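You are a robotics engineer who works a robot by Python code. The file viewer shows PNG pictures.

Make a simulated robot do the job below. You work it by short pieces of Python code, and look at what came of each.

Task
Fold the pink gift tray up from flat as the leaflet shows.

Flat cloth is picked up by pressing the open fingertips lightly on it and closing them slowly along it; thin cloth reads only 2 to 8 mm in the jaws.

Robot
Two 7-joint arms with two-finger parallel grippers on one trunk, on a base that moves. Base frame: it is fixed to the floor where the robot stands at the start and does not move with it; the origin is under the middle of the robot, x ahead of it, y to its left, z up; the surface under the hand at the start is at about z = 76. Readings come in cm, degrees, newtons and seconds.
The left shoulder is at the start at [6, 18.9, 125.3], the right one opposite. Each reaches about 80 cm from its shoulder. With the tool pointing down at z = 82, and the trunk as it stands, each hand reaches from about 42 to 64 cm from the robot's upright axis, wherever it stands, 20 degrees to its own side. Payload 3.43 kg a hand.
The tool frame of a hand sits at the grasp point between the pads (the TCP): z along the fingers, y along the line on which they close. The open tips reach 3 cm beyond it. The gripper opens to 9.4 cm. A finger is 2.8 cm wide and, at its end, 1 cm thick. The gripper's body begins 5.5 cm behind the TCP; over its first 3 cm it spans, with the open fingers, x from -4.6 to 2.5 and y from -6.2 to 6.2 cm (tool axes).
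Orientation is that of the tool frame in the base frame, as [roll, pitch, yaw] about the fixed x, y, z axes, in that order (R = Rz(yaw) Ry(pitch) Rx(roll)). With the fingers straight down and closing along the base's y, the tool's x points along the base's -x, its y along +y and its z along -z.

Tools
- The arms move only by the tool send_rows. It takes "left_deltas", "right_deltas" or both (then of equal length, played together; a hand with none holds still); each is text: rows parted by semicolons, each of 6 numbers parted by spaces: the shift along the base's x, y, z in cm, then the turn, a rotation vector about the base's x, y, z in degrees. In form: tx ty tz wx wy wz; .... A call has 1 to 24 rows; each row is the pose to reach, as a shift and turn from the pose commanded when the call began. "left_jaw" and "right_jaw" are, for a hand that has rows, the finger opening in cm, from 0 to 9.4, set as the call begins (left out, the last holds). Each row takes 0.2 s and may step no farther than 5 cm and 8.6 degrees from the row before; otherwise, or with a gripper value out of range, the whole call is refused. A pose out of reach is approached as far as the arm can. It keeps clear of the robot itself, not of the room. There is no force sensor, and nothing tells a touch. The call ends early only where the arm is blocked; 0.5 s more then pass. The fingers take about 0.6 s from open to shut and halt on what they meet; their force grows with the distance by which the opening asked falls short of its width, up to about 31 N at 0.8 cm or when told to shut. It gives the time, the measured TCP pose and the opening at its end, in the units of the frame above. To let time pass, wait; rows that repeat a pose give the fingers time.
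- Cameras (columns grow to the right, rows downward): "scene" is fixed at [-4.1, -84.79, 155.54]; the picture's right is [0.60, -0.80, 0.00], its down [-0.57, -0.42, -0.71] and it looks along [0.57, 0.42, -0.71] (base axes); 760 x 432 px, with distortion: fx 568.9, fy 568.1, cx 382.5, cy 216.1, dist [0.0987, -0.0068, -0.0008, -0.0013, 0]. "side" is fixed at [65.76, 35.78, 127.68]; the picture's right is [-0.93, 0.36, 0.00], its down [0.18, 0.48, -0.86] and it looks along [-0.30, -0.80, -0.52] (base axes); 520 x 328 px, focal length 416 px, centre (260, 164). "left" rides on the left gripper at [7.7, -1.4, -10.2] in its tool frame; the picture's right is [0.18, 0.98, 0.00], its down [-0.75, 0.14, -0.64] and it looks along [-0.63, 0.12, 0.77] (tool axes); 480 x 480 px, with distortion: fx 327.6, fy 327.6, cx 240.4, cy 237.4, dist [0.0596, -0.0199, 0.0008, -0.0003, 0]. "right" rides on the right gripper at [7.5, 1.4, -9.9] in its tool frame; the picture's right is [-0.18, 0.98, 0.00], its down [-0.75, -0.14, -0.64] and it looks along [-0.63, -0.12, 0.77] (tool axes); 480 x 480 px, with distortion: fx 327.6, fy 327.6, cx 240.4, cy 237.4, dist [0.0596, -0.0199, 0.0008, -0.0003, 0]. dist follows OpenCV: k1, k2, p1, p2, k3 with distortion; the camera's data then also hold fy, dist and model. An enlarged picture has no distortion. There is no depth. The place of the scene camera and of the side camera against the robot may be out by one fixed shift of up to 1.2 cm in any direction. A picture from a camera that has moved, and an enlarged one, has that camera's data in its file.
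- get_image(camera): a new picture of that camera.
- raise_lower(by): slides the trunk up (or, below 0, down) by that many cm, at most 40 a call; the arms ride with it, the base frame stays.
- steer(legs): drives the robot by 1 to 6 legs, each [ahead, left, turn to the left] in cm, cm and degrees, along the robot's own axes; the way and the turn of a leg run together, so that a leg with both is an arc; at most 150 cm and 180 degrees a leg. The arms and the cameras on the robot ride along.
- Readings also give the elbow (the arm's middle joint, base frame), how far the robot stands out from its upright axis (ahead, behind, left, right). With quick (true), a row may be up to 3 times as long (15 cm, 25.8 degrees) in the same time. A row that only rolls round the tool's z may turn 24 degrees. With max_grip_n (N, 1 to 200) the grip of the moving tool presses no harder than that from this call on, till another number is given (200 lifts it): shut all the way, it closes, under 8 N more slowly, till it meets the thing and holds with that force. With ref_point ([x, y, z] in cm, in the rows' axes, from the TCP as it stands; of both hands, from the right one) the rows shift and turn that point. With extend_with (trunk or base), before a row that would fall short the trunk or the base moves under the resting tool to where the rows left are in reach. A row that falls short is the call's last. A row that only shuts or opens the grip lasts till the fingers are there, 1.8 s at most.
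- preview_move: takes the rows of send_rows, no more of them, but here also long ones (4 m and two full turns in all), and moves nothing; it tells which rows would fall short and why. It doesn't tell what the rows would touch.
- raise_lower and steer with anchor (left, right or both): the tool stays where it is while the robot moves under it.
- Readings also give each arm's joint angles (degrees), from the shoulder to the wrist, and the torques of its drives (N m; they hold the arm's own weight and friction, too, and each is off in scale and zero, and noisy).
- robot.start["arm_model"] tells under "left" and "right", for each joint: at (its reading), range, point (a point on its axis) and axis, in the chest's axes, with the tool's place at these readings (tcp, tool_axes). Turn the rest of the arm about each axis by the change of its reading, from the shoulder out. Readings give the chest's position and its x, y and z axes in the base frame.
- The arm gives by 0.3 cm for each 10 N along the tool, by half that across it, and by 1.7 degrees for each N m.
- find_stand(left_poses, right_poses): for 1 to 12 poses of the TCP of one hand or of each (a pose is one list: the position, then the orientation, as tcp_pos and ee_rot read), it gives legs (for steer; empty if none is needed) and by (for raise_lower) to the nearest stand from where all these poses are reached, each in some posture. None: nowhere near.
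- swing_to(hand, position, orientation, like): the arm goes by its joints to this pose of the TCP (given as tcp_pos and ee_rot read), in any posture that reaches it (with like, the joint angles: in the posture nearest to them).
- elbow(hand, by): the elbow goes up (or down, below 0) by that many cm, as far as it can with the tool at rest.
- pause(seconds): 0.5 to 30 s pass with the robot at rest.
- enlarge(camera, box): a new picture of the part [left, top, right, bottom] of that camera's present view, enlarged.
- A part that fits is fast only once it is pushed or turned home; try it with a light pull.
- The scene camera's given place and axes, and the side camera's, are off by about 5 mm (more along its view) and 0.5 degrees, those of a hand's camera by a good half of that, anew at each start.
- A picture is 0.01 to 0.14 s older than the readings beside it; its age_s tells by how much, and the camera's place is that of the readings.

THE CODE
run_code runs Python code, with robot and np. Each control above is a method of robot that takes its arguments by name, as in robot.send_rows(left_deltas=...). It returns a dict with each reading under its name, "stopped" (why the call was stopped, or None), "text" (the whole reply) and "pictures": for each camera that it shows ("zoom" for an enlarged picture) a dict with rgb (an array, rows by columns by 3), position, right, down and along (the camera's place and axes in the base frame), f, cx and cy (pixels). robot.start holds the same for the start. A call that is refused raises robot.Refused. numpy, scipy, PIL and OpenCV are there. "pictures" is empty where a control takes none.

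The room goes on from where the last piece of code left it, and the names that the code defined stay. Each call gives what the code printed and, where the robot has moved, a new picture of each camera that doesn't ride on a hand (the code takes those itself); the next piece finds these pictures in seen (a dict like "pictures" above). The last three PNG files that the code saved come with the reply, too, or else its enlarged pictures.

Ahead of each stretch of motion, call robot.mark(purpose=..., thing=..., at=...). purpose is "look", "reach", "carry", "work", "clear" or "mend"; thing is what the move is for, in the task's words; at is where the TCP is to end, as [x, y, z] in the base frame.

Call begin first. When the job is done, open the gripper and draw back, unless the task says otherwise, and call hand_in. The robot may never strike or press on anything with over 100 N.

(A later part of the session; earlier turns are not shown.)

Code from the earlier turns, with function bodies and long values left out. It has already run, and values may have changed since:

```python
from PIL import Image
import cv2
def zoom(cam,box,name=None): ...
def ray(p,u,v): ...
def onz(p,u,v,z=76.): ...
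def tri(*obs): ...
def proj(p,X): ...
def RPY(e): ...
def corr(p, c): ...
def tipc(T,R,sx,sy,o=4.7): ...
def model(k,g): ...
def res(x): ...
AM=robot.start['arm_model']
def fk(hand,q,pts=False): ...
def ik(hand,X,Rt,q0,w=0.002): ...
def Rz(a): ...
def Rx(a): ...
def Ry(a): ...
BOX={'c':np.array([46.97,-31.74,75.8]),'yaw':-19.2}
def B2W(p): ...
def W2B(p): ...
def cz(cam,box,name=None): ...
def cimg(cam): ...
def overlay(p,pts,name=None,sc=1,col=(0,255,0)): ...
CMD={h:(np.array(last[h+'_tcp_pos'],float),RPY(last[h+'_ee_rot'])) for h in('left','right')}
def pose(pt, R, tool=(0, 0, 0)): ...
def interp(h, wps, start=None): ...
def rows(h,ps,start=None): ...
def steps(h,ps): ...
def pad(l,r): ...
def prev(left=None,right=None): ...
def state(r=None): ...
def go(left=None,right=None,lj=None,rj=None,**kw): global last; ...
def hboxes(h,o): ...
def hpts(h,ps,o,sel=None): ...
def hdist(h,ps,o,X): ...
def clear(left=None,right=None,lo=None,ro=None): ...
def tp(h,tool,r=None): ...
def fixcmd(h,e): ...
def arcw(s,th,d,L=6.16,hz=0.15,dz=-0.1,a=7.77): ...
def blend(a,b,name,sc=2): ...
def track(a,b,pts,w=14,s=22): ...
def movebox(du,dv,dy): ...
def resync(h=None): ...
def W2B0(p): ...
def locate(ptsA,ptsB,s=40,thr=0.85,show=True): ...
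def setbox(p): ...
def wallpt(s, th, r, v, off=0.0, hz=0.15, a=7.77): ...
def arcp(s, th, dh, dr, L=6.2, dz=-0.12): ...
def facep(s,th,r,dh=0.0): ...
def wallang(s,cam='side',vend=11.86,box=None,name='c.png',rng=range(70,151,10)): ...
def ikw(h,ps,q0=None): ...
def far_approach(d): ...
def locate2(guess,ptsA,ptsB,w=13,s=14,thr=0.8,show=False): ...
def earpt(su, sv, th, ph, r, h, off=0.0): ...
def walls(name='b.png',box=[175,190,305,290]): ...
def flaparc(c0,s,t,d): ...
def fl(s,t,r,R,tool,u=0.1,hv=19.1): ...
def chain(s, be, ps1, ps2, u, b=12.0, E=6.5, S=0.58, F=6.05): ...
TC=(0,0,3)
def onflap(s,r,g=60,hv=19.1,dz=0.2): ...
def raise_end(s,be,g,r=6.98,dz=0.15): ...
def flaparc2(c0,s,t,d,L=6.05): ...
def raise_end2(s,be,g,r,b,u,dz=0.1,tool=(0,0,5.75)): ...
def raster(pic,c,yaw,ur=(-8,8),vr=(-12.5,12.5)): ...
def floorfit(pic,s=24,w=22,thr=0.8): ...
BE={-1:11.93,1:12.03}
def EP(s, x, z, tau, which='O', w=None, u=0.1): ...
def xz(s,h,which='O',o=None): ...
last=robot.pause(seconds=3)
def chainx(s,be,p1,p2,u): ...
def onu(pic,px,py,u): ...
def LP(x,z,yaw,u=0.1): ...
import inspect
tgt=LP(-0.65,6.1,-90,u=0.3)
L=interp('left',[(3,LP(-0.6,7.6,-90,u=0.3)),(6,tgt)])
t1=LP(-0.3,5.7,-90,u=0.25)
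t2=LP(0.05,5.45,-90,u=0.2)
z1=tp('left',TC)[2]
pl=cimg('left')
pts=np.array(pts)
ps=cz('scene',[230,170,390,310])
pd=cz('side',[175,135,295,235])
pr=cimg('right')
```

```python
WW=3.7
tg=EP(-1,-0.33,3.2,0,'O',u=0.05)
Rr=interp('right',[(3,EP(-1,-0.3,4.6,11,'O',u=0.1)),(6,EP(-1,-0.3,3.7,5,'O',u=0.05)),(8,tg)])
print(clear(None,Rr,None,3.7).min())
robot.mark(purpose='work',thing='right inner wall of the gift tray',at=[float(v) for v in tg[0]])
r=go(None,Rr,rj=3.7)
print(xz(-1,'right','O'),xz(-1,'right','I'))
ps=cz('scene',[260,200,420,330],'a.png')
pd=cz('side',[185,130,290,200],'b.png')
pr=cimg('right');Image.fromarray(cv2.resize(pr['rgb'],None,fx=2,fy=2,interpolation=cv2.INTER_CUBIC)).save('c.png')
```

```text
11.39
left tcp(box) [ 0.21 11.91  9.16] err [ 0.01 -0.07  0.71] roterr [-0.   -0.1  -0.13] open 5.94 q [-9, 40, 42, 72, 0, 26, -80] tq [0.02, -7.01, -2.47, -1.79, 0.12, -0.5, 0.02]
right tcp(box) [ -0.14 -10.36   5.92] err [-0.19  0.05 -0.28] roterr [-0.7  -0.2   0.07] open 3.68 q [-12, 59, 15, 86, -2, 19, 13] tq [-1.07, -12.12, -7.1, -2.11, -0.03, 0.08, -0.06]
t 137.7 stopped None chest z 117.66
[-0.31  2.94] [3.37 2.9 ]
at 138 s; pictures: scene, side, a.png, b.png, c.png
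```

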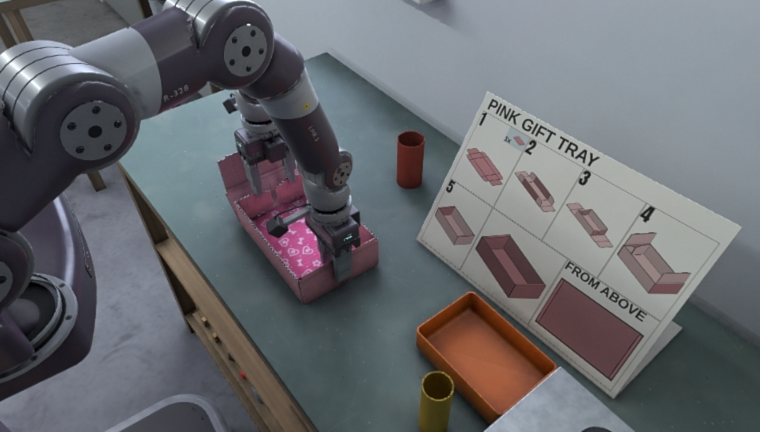

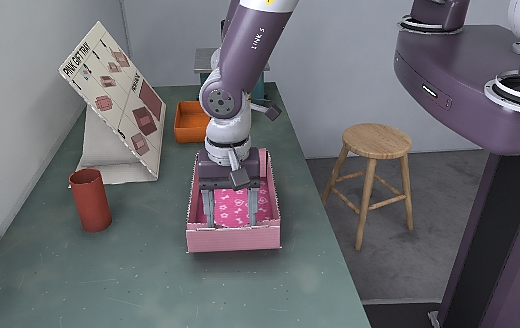

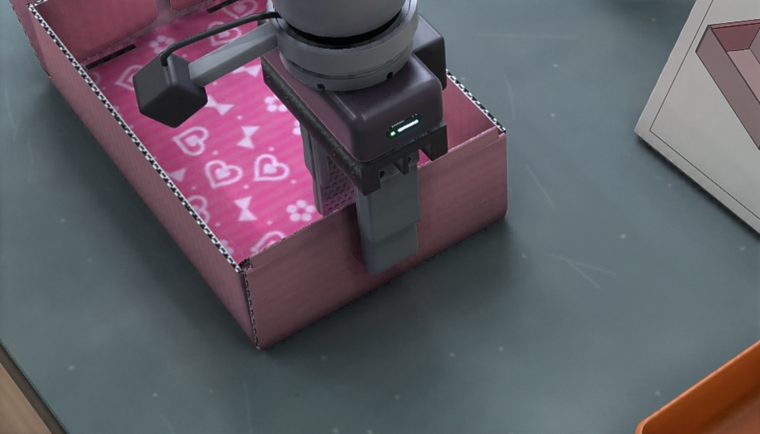

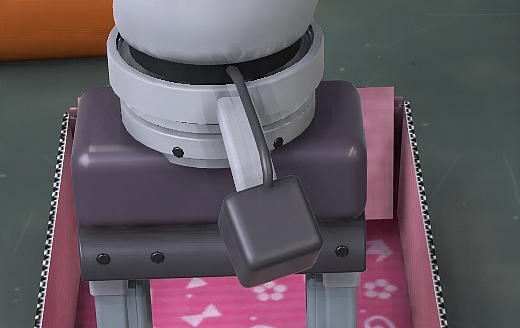

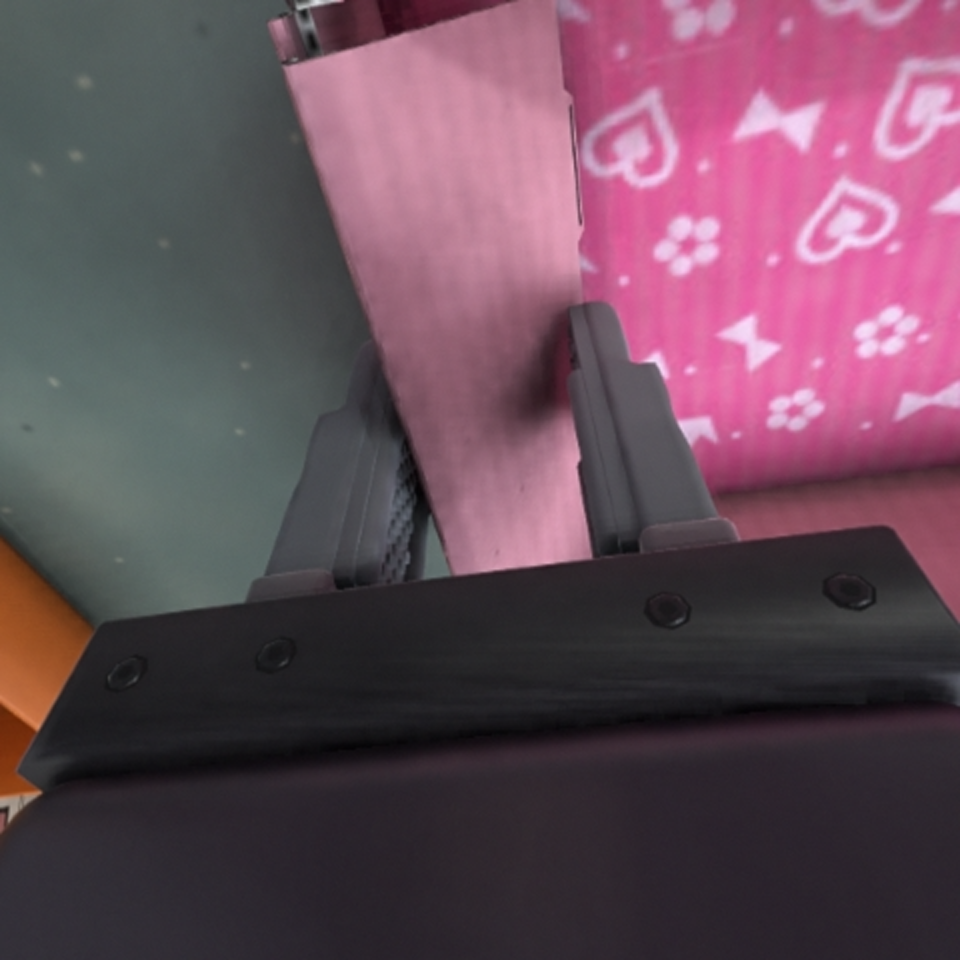

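```python
tg=EP(-1,0.27,2.4,0,'C',u=0.1)
Rr=interp('right',[(2,EP(-1,0.8,2.7,0,'C',u=0.1)),(4,tg)])+[tg,tg]
robot.mark(purpose='work',thing='right inner wall of the gift tray, pressed out against the ears',at=[float(v) for v in tg[0]])
r=go(None,Rr,rj=0,max_grip_n=4.5)
print(r['text'])
print(xz(-1,'right','O'),xz(-1,'right','I'))
ps=cz('scene',[260,200,420,330],'a.png')
pd=cz('side',[185,130,290,200],'b.png')
pr=cimg('right');Image.fromarray(cv2.resize(pr['rgb'],None,fx=2,fy=2,interpolation=cv2.INTER_CUBIC)).save('c.png')
```

```text
left tcp(box) [ 0.25 11.94  9.16] err [ 0.05 -0.04  0.71] roterr [-0.2  -0.1  -0.02] open 6.05 q [-9, 40, 42, 72, 0, 26, -80] tq [0.31, -7.34, -2.6, -1.41, -0.11, -0.32, 0.03]
right tcp(box) [ -0.09 -11.42   5.17] err [-0.19  0.24 -0.23] roterr [-0.2  -0.1   0.07] open 3.16 q [-11, 60, 16, 86, 0, 19, 10] tq [2.4, -11.85, -6.73, -1.1, -0.58, 0.42, -0.02]
t 139.0 stopped None chest z 117.72
time: 139.0
left_tcp_pos: [49.9, -19.71, 85.16]
left_ee_rot: [179.9, 0.2, 72.3]
left_opening: 6.05
left_joint angles: [-9.1, 40.5, 41.9, 71.6, 0.3, 25.8, -80.0]
left_joint torques: [0.31, -7.34, -2.6, -1.41, -0.11, -0.32, 0.03]
left_elbow: [36.41, -12.52, 128.33]
right_tcp_pos: [42.49, -41.87, 81.17]
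right_ee_rot: [-179.8, 0.1, 162.4]
right_opening: 3.16
right_joint angles: [-10.8, 60.1, 15.6, 85.5, -0.5, 18.7, 9.8]
right_joint torques: [2.4, -11.85, -6.73, -1.1, -0.58, 0.42, -0.02]
right_elbow: [30.53, -39.75, 126.12]
right joints allow a turn about the tool's z of: [160.0, -180.0]
trunk travel left (down, up): [-75.0, 24.0]
robot x, y, heading: [0.82, -16.01, -18.8]
stands out: [52.0, 25.8, 26.7, 26.5]
chest position: [1.49, -15.86, 117.72]
chest axes: [[0.9456, -0.3253, -0.0003], [0.3253, 0.9456, -0.0006], [0.0005, 0.0004, 1.0]]
[-1.08  2.18] [2.08 2.16]
at 140 s; pictures: scene, side, a.png, b.png, c.png
```

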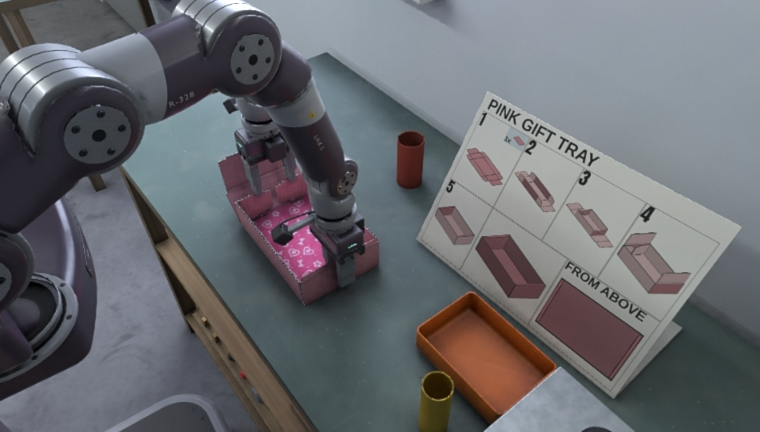

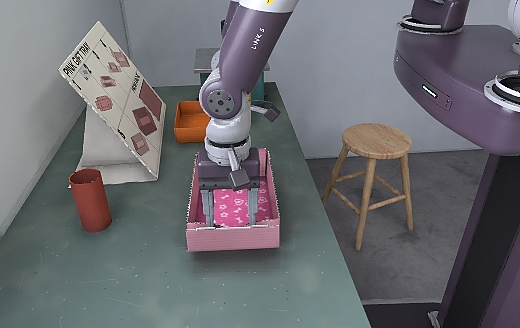

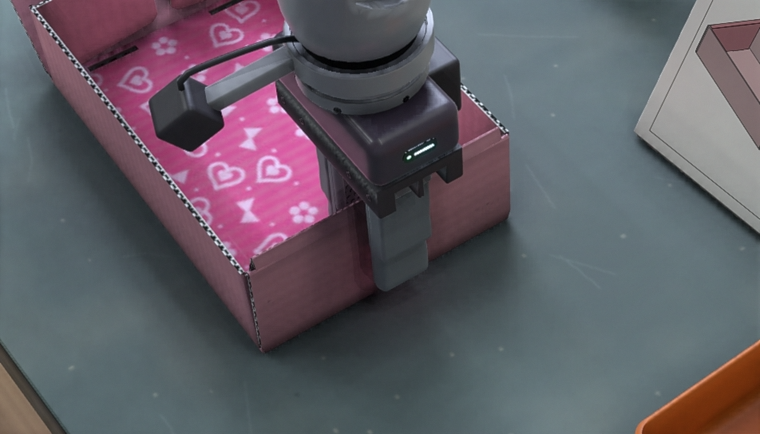

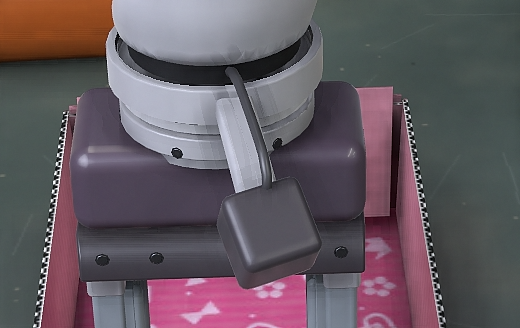

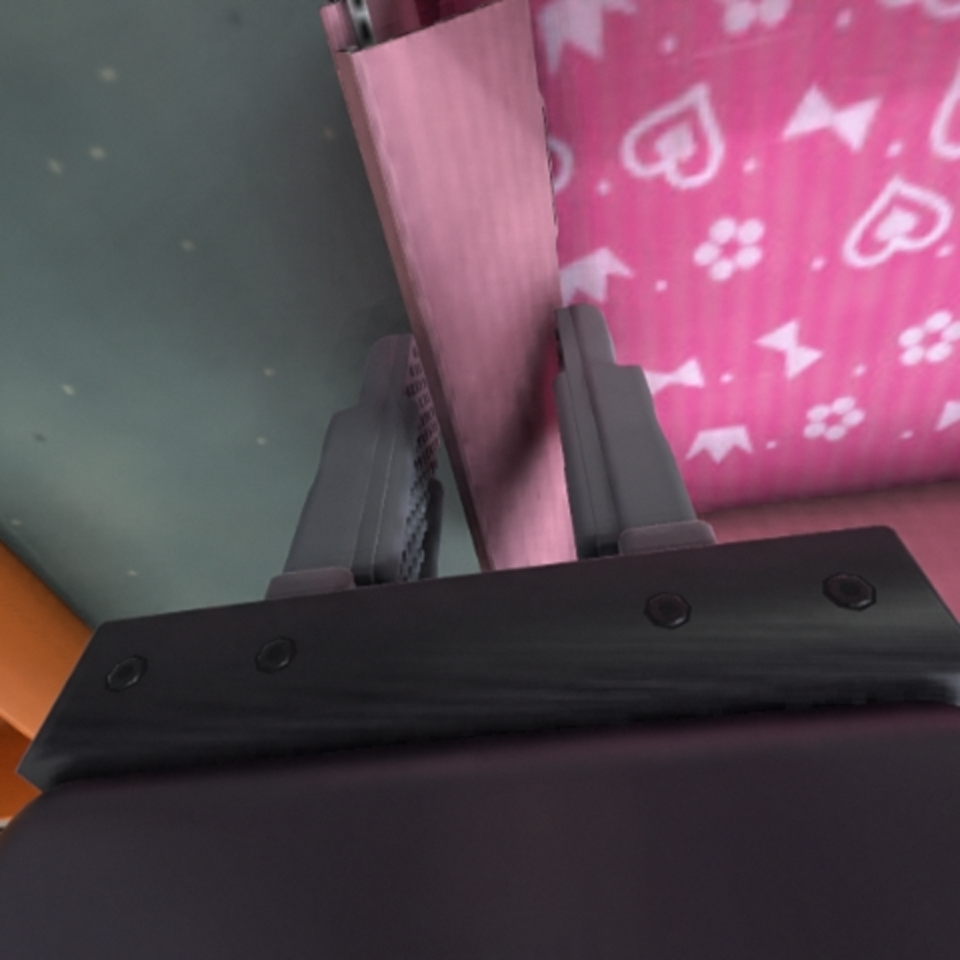

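```python
fs=floorfit(cz('scene',[230,180,380,310]))
ps=cz('scene',[280,250,340,310]);
pts=[]
for u in(-7.77,7.77):
    pts+= [B2W([u,-BE[-1],0.15]),B2W([u,-BE[-1],6.6])]
for u in(-6.9,):
    pts+= [B2W([u,-BE[-1]+0.6,6.6])]
overlay(ps,np.array(pts),'a.png',1)
pd=cz('side',[250,140,285,180]);overlay(pd,np.array(pts),'b.png',1)
pz=cz('right',[140,0,320,180]);overlay(pz,np.array(pts),'c.png',1)
```

```text
shift [ 0.03 -0.19  0.32] n 25 med 0.006 at [-1.35  1.02]
at 143 s; pictures: a.png, b.png, c.png
```

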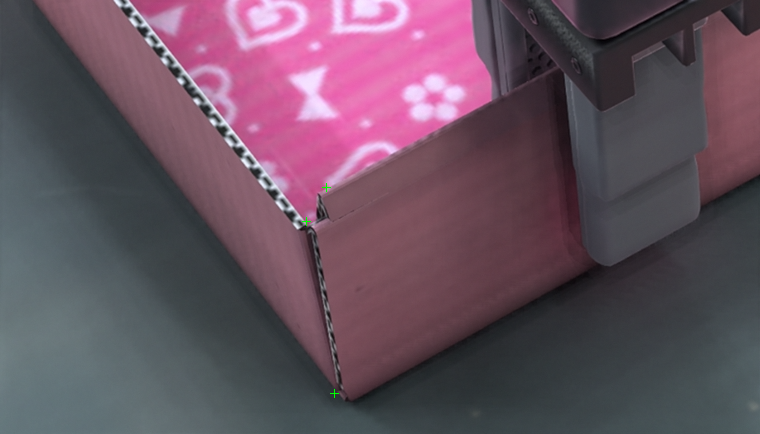

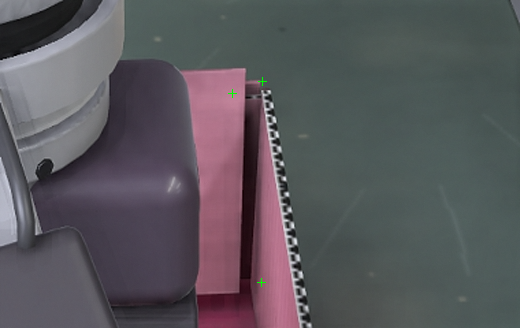

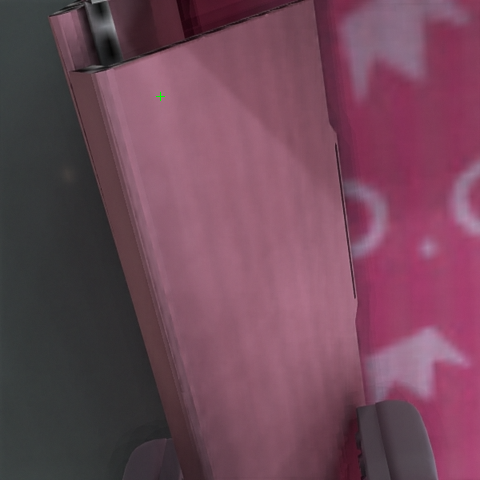

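```python
movebox(*(fs+[-0.02,0.05,-0.09]))
print(xz(-1,'right','C'),xz(-1,'right','O'),xz(-1,'right','I'))
tg=EP(-1,0.4,2.3,0,'C',u=0.1)
Rr=interp('right',[(2,EP(-1,0.55,2.35,0,'C',u=0.1)),(5,tg)])
robot.mark(purpose='work',thing='right inner wall of the gift tray, pressed out against the ears',at=[float(v) for v in tg[0]])
r=go(None,Rr,rj=0,max_grip_n=16)
print(xz(-1,'right','O'),xz(-1,'right','I'))
print([l for l in r['text'].split('\n') if 'click' in l.lower() or 'sound' in l.lower() or 'hear' in l.lower()], r.keys())
ps=cz('scene',[270,230,390,320],'a.png')
pd=cz('side',[235,130,295,200],'b.png')
pr=cimg('right');Image.fromarray(cv2.resize(pr['rgb'],None,fx=2,fy=2,interpolation=cv2.INTER_CUBIC)).save('c.png')
```

```text
[0.63 2.17] [-0.95  2.18] [2.21 2.16]
left tcp(box) [ 0.26 12.09  9.09] err [ 0.02 -0.03  0.64] roterr [-0.2  -0.2  -0.02] open 6.0 q [-9, 41, 42, 71, 0, 26, -80] tq [0.98, -6.67, -2.04, -1.19, -0.13, -0.29, 0.02]
right tcp(box) [ -0.06 -11.48   5.03] err [-0.16  0.05 -0.27] roterr [-0.2   0.   -0.06] open 1.73 q [-10, 60, 16, 85, -1, 19, 10] tq [-1.13, -13.16, -8.27, -2.43, -0.08, -0.1, -0.02]
t 145.1 stopped None chest z 117.67
[-0.43  2.03] [1.3  2.03]
[] dict_keys(['stopped', 'text', 'time', 'left_tcp_pos', 'left_ee_rot', 'left_opening', 'left_joint angles', 'left_joint torques', 'left_elbow', 'right_tcp_pos', 'right_ee_rot', 'right_opening', 'right_joint angles', 'right_joint torques', 'right_elbow', "right joints allow a turn about the tool's z of", 'trunk travel left (down, up)', 'robot x, y, heading', 'stands out', 'chest position', 'chest axes', 'pictures'])
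at 146 s; pictures: scene, side, a.png, b.png, c.png
```

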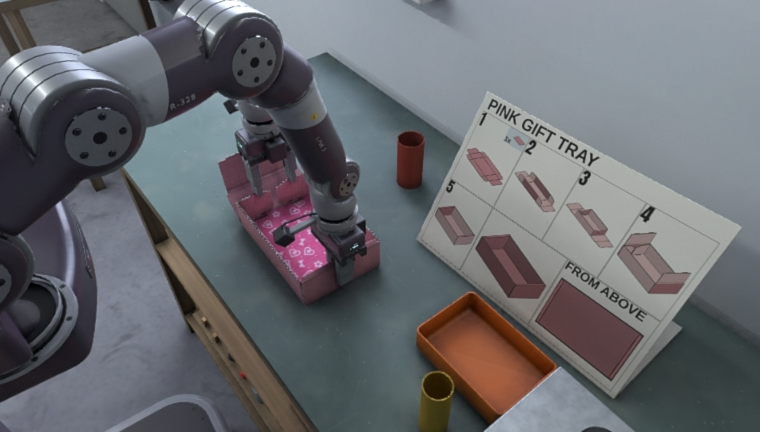

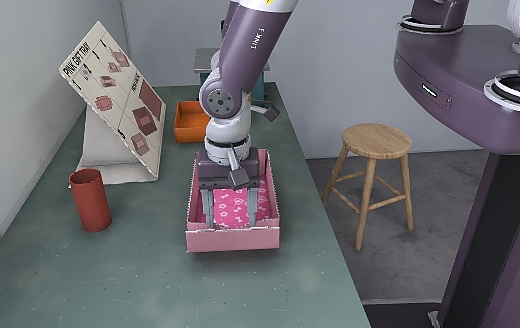

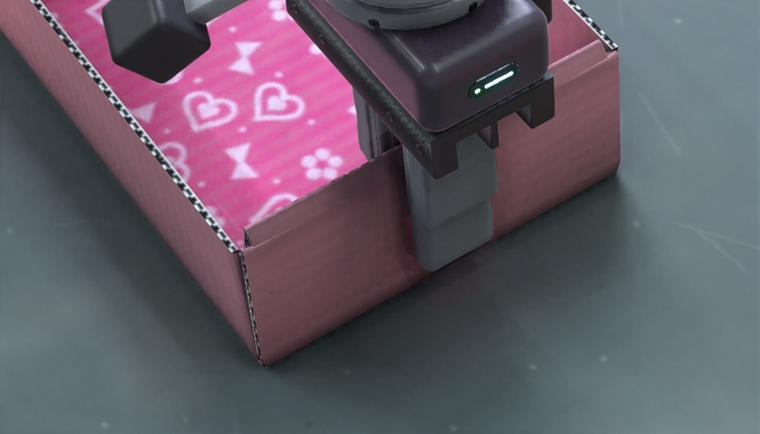

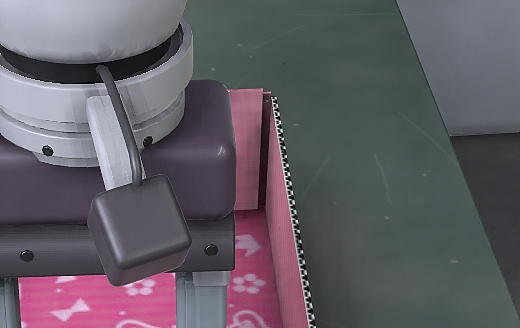

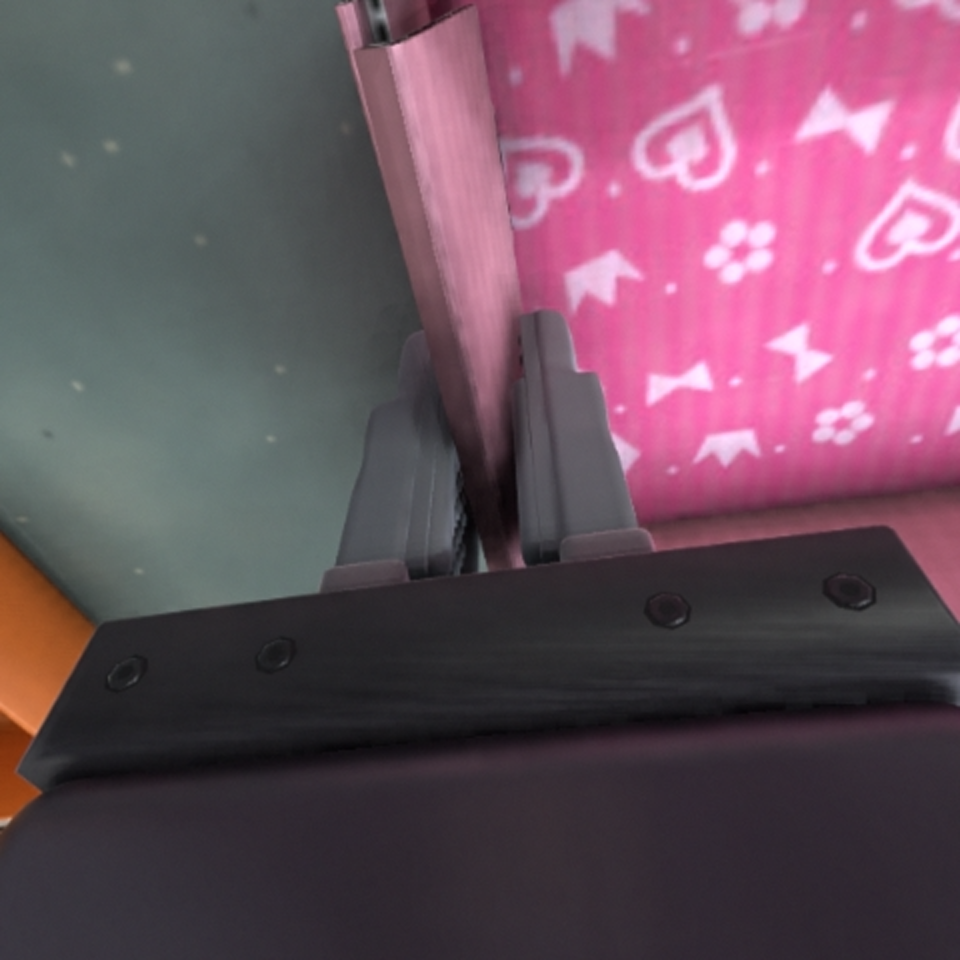

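```python
fs=floorfit(cz('scene',[230,180,380,310]))
pzr=cz('right',[150,0,270,120],'a.png')
pzs=cz('scene',[292,258,332,308],'b.png')
pzd=cz('side',[250,142,286,178],'c.png')
print(pzr['rgb'].shape,pzs['rgb'].shape,pzd['rgb'].shape)
```

```text
shift [ 0.03 -0.19  0.03] n 23 med 0.009 at [-1.19  1.01]
(480, 480, 3) (434, 760, 3) (328, 520, 3)
at 147 s; pictures: a.png, b.png, c.png
```

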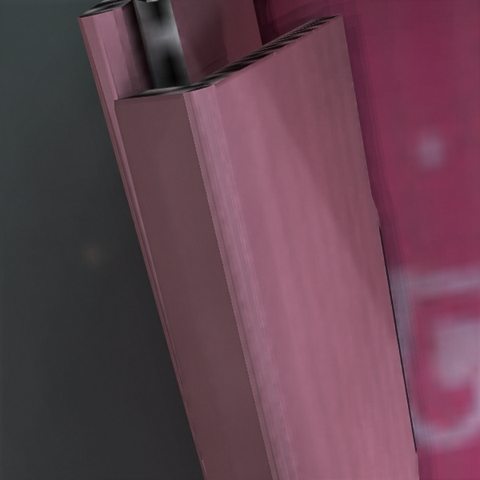

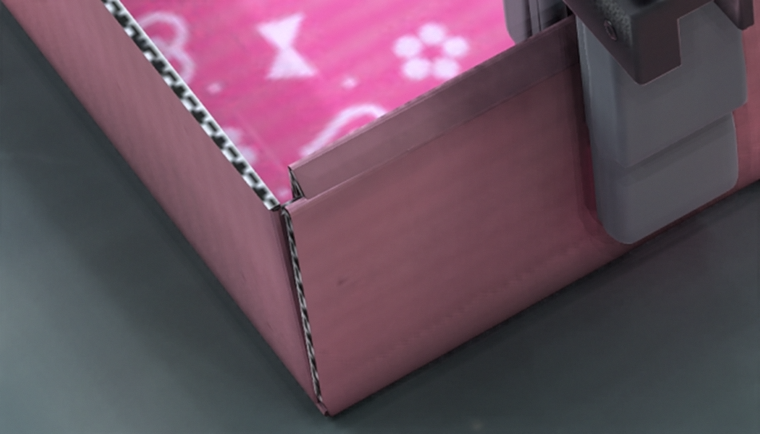

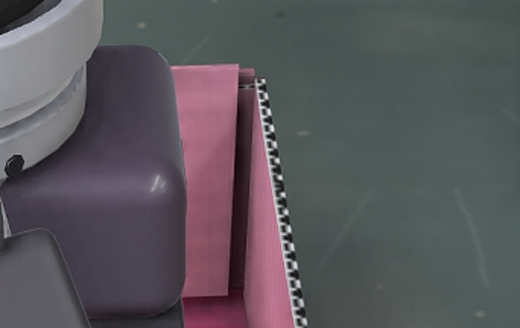

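```python
movebox(*(fs+[-0.02,0.05,-0.09]))
def xx(X,s=-1):
    q=W2B(X);return np.array([q[0],BE[s]-s*q[1],q[2]])
for nm,obs in dict(top=[(pzr,200,89),(pzs,289,166),(pzd,238,65)],root=[(pzr,116,102),(pzs,303,198)],bot=[(pzr,342,17),(pzd,230,296)],walltop=[(pzr,82,17),(pzs,291,213)]).items():
    X,e=tri(*obs);print(nm,xx(X),e)
    for o in obs: 
        q=onu(*o,-7.25);print('   ',np.array([BE[-1]+q[1],q[2]]))
print(xz(-1,'right','O'),xz(-1,'right','I'))
```

```text
top [-7.37  0.51  6.92] [0.06, 0.02, 0.03]
    [0.3  5.28]
    [0.72 6.64]
    [1.56 7.52]
root [-7.4  -0.03  6.55] [0.01, 0.01]
    [-0.33  4.95]
    [0.31 6.1 ]
bot [-7.09  1.14  0.7 ] [0.02, 0.02]
    [1.21 2.82]
    [-0.72 -0.49]
walltop [-7.78 -0.13  6.45] [0.05, 0.05]
    [-2.19 -4.35]
    [0.99 4.96]
[-0.29  2.03] [1.44 2.03]
at 147 s; pictures: none, as the robot has not moved
```

```python
tg=EP(-1,0.33,2.2,0,'C',u=0.1)
Rr=interp('right',[(2,tg)])+[tg]
robot.mark(purpose='work',thing='right inner wall of the gift tray, pressed out against the ears',at=[float(v) for v in tg[0]])
r=go(None,Rr,rj=0,max_grip_n=200)
print(xz(-1,'right','O'),xz(-1,'right','I'))
fs=floorfit(cz('scene',[230,180,380,310]))
pzr=cz('right',[150,0,270,120],'a.png')
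pzs=cz('scene',[292,238,392,308],'b.png')
pzd=cz('side',[250,142,286,178],'c.png')
```

```text
left tcp(box) [ 0.24 12.22  9.08] err [ 0.03 -0.03  0.63] roterr [-0.1  -0.2  -0.02] open 6.0 q [-9, 41, 42, 71, 0, 26, -80] tq [0.95, -7.24, -2.21, -1.24, 0.02, -0.24, 0.03]
right tcp(box) [  0.02 -11.57   4.94] err [-0.08  0.03 -0.26] roterr [-0.6 -0.2  0.2] open 1.31 q [-10, 60, 16, 85, -2, 19, 11] tq [-1.0, -12.88, -8.04, -2.63, -0.02, -0.22, 0.02]
t 147.4 stopped None chest z 117.67
[-0.32  1.95] [0.99 1.93]
shift [ 0.01 -0.07  0.06] n 25 med 0.008 at [-1.1   1.53]
at 147 s; pictures: scene, side, a.png, b.png, c.png
```

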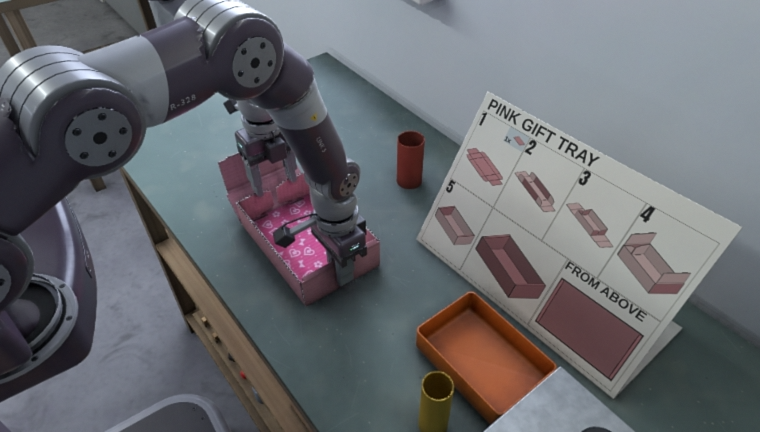

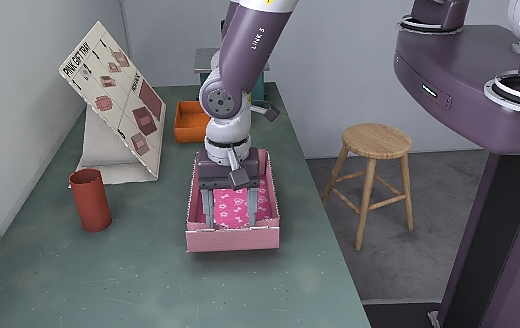

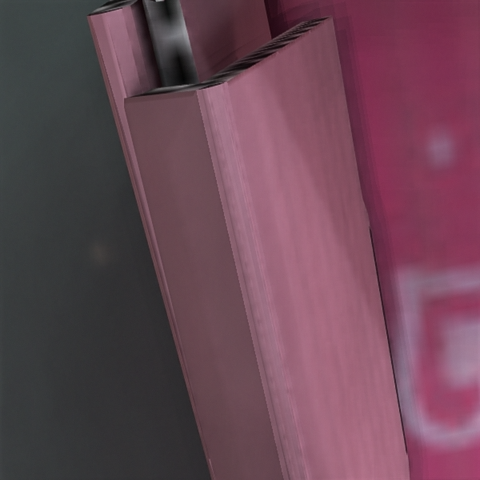

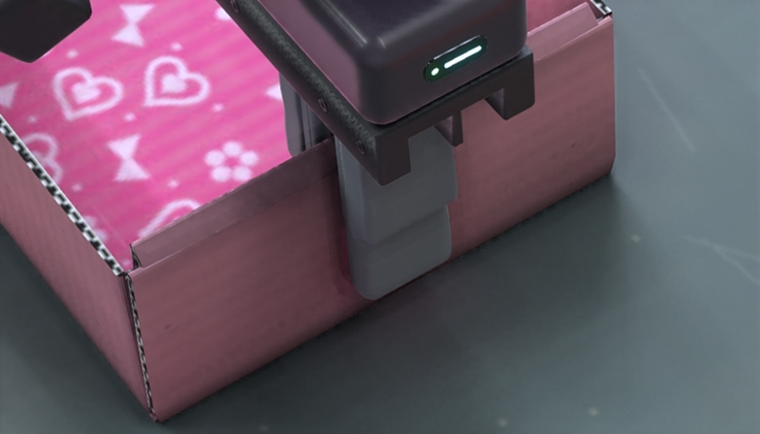

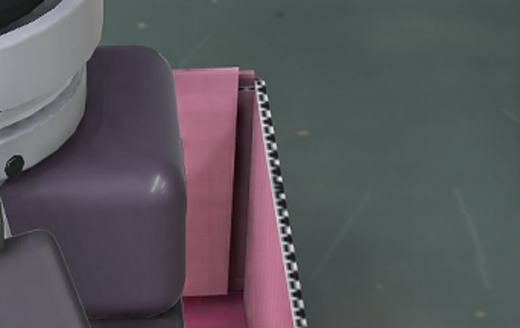

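```python
movebox(*(fs+[-0.02,0.05,-0.09]))
tg=EP(-1,0.33,0.95,0,'C',u=0.1)
Rr=interp('right',[(4,tg)])
robot.mark(purpose='work',thing='right inner wall of the gift tray, pressed down into its slots',at=[float(v) for v in tg[0]])
r=go(None,Rr,rj=0,max_grip_n=9)
print(r['text'][:200])
print(xz(-1,'right','O'),xz(-1,'right','I'))
fs=floorfit(cz('scene',[230,180,380,310]))
pzr=cz('right',[130,0,290,160],'a.png')
pzs=cz('scene',[292,238,392,308],'b.png')
pzd=cz('side',[250,142,286,178],'c.png')
```

```text
left tcp(box) [ 0.25 12.25  9.08] err [ 0.03 -0.02  0.63] roterr [-0.3  -0.3  -0.22] open 5.98 q [-9, 41, 42, 71, 0, 26, -80] tq [1.17, -7.55, -1.49, -0.24, -0.16, 0.02, 0.06]
right tcp(box) [ -0.03 -11.64   4.13] err [-0.13 -0.04  0.18] roterr [-0.3  -0.3   0.13] open 1.44 q [-10, 62, 16, 84, -1, 18, 10] tq [0.21, -8.57, -5.25, -1.43, -0.23, -0.16, -0.07]
t 148.7 stopped None chest z 117.68
time: 148.7
left_tcp_pos: [49.89, -19.69, 85.08]
left_ee_rot: [179.7, 0.3, 72.1]
left_opening: 5.98
left_joint angles: [-9.1, 40.7, 41.9, 71.3, 0.5, 25.8, -80.2]
left_joint torques: [1.17, -7.55, -1.4
[-0.45  1.13] [0.99 1.13]
shift [ 0.03 -0.05  0.12] n 26 med 0.006 at [-0.98  2.87]
at 149 s; pictures: scene, side, a.png, b.png, c.png
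```

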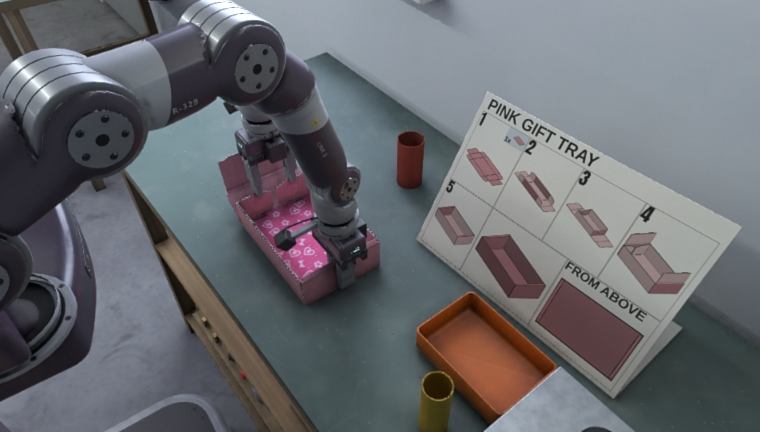

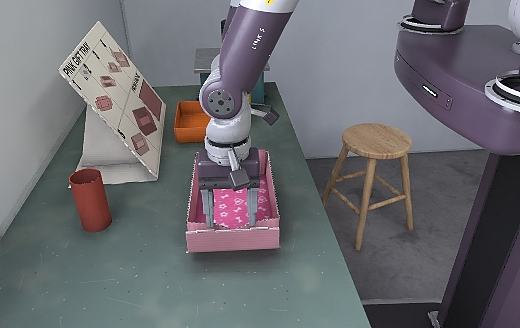

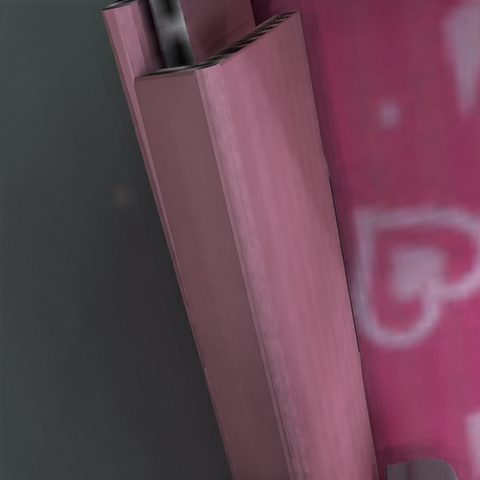

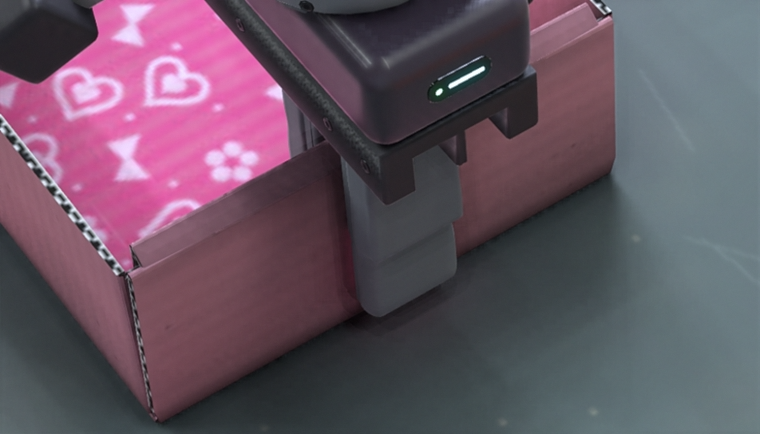

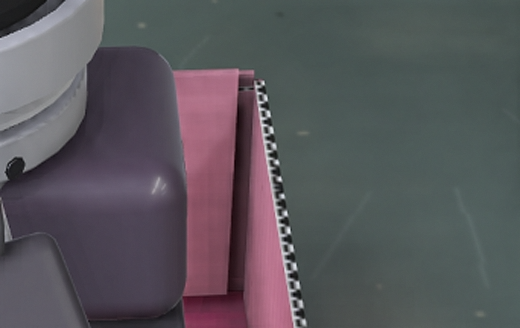

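```python
print(r['text'])
movebox(*(fs+[-0.02,0.05,-0.09]))
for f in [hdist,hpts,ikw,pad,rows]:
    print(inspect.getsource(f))
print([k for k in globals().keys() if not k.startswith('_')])
print(BOX)
```

```text
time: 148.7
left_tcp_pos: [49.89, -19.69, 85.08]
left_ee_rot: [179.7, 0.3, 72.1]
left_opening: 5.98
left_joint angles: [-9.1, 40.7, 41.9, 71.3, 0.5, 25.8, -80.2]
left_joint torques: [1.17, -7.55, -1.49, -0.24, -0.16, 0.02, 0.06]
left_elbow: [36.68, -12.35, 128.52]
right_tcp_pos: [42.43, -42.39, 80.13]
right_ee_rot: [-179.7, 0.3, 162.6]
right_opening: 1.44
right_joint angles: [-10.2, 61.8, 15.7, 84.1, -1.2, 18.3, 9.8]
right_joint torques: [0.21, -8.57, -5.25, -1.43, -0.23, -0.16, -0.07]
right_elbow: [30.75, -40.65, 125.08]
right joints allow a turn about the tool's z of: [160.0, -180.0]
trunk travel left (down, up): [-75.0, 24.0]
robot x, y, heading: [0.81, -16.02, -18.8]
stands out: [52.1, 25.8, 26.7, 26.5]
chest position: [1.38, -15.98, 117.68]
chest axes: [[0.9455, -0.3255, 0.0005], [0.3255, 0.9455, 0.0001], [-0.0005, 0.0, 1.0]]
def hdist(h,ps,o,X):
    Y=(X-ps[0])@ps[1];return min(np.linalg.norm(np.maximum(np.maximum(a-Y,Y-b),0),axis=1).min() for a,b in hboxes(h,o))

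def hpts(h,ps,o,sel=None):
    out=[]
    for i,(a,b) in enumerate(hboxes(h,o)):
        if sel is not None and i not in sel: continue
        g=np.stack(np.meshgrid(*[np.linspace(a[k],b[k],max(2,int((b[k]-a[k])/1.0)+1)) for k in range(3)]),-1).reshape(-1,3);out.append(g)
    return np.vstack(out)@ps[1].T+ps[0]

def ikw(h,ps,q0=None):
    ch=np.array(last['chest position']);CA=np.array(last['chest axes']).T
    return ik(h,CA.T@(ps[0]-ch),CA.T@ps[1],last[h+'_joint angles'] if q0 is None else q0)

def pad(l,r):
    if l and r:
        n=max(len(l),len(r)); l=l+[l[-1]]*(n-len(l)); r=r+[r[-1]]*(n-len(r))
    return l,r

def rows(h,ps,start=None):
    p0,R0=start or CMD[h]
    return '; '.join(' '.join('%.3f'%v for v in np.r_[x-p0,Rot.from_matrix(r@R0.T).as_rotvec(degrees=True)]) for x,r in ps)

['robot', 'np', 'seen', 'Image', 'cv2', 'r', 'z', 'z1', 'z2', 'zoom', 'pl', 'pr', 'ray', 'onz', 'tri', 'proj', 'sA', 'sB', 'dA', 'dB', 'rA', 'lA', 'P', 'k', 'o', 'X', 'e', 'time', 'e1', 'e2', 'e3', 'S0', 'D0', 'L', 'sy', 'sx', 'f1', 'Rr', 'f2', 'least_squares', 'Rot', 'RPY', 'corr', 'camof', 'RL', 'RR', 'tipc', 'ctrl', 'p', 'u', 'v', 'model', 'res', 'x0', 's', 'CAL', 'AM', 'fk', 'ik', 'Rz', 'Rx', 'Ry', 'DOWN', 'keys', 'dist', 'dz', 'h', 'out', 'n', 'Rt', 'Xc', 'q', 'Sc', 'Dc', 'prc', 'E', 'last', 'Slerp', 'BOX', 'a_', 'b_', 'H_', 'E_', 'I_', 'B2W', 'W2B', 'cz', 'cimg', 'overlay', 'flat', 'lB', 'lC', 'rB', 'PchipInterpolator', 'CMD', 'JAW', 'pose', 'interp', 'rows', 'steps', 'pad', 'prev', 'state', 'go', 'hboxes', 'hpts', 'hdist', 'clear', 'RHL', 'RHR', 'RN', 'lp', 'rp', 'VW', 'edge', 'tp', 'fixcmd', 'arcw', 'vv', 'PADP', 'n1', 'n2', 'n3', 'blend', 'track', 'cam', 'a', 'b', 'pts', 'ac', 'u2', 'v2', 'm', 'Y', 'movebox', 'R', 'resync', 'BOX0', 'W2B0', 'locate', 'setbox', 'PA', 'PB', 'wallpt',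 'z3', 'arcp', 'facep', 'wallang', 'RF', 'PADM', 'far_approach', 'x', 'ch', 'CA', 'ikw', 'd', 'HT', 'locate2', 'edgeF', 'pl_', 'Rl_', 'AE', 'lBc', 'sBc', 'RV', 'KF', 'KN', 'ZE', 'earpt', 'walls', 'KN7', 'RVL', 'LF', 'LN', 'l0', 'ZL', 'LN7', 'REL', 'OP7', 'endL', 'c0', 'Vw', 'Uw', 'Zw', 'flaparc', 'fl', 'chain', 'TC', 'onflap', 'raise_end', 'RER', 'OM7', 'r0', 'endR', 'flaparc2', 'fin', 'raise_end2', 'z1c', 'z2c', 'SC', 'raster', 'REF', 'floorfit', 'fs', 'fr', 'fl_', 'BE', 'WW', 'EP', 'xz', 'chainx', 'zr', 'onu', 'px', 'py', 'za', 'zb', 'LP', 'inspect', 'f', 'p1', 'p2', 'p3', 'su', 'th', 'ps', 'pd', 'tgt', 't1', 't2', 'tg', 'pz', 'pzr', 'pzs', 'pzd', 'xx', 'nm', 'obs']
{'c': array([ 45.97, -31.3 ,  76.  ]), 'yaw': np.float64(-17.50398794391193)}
at 149 s; pictures: none, as the robot has not moved
```

```python
print([ (j['range']) for j in AM['left']['joints']] if 'joints' in AM['left'] else AM['left'].keys())
pzs=cz('scene',[260,190,400,300],'a.png')
```

```text
dict_keys(['at', 'range', 'point', 'axis', 'slides', 'tcp', 'tool_axes'])
at 149 s; pictures: a.png
```

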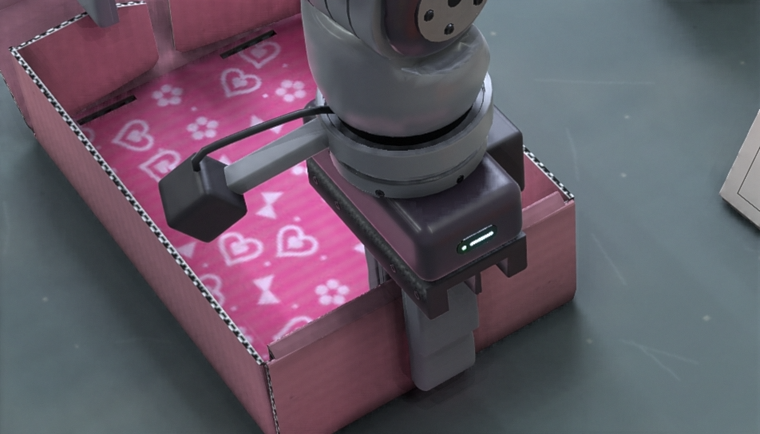

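```python
def leanR(az,tau,roll):
    # hand leans toward azimuth az (box frame); roll 0: tool x (camera) points up-forward
    a=np.radians(az);t=np.radians(tau);hv=np.array([np.cos(a),np.sin(a),0])
    z=-(np.sin(t)*hv+np.array([0,0,np.cos(t)]));x=-np.cos(t)*hv+np.array([0,0,np.sin(t)]);y=np.cross(z,x)
    return np.array([x,y,z]).T@Rz(roll)
def presspose(u,x,z,az,tau,roll,s=-1,hw=1.0):
    R=leanR(az,tau,roll)
    dn=-(leanR(az,tau,0)[:,0])      # down-back direction across the tool
    tl=np.array([0,0,3.0])+R.T@dn*hw
    return pose([u,s*(BE[s]-x),z],R,tl)
rpose=(np.array(last['right_tcp_pos']),RPY(last['right_ee_rot']))
q0=np.array(last['left_joint angles'])
out=[]
for up in(-6,-5,6.2):
  for az in((90,110,130,150,170,190) if up<0 else(0,20,40,60,80)):
    for tau in(35,45,55,65):
      for roll in(0,90,180,270):
        ps_=presspose(up,0.45,6.6,az,tau,roll)
        X=hpts('left',ps_,0.0);d=hdist('right',rpose,1.4,X)
        Xb=np.array([W2B(p) for p in hpts('left',ps_,0.0,sel=[4,5,6,7,8])[::3]])
        if d>1.2:
            q,e=ikw('left',ps_)
            out.append((up,az,tau,roll,round(d,1),round(Xb[:,2].min(),1),round(e,2),np.round(q).astype(int).tolist(),int(np.abs(q-q0).max())))
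for o in sorted(out,key=lambda o:o[-1]):
    if o[6]<0.1: print(o)
print(AM['left']['range'])
```

```text
[[-129.0, 129.0], [-18.0, 155.0], [-26.0, 95.0], [2.0, 147.0], [-164.0, 164.0], [-115.0, 55.0], [-172.0, 172.0]]
at 149 s; pictures: none, as the robot has not moved
```

```python
print(len(out))
for o in sorted(out,key=lambda o:o[6])[:40]: print(o)
print(ikw('left',CMD['left']))
```

```text
11
(-6, 190, 65, 0, np.float64(1.3), np.float64(6.9), np.float64(2.46), [-63, 40, 88, 24, -90, 53, -32], 90)
(6.2, 20, 55, 270, np.float64(1.2), np.float64(7.2), np.float64(8.49), [-19, 105, -12, 20, -144, -89, -50], 144)
(6.2, 0, 45, 270, np.float64(1.3), np.float64(8.9), np.float64(8.67), [-24, 103, -12, 20, -160, -89, -64], 160)
(6.2, 20, 65, 270, np.float64(1.3), np.float64(5.5), np.float64(10.38), [-17, 107, -12, 20, -138, -92, -49], 138)
(6.2, 0, 55, 270, np.float64(1.5), np.float64(7.2), np.float64(10.98), [-23, 103, -12, 20, -155, -92, -63], 155)
(6.2, 0, 45, 90, np.float64(1.3), np.float64(8.9), np.float64(11.7), [-26, 85, -12, 60, 22, 53, -72], 54)
(6.2, 20, 55, 90, np.float64(1.2), np.float64(7.2), np.float64(12.02), [-21, 86, -12, 62, 39, 53, -64], 54)
(6.2, 0, 65, 270, np.float64(1.5), np.float64(5.5), np.float64(13.23), [-21, 105, -12, 20, -151, -95, -62], 151)
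(6.2, 0, 55, 90, np.float64(1.5), np.float64(7.2), np.float64(14.38), [-25, 85, -12, 62, 26, 53, -73], 54)
(6.2, 20, 65, 90, np.float64(1.3), np.float64(5.5), np.float64(14.44), [-20, 87, -12, 64, 44, 53, -65], 54)
(6.2, 0, 65, 90, np.float64(1.5), np.float64(5.5), np.float64(17.05), [-24, 86, -12, 63, 30, 53, -73], 54)
(array([ -9.26,  42.12,  41.75,  70.36,  -0.1 ,  25.86, -79.34]), np.float64(5.965256422054075e-05))
at 149 s; pictures: none, as the robot has not moved
```

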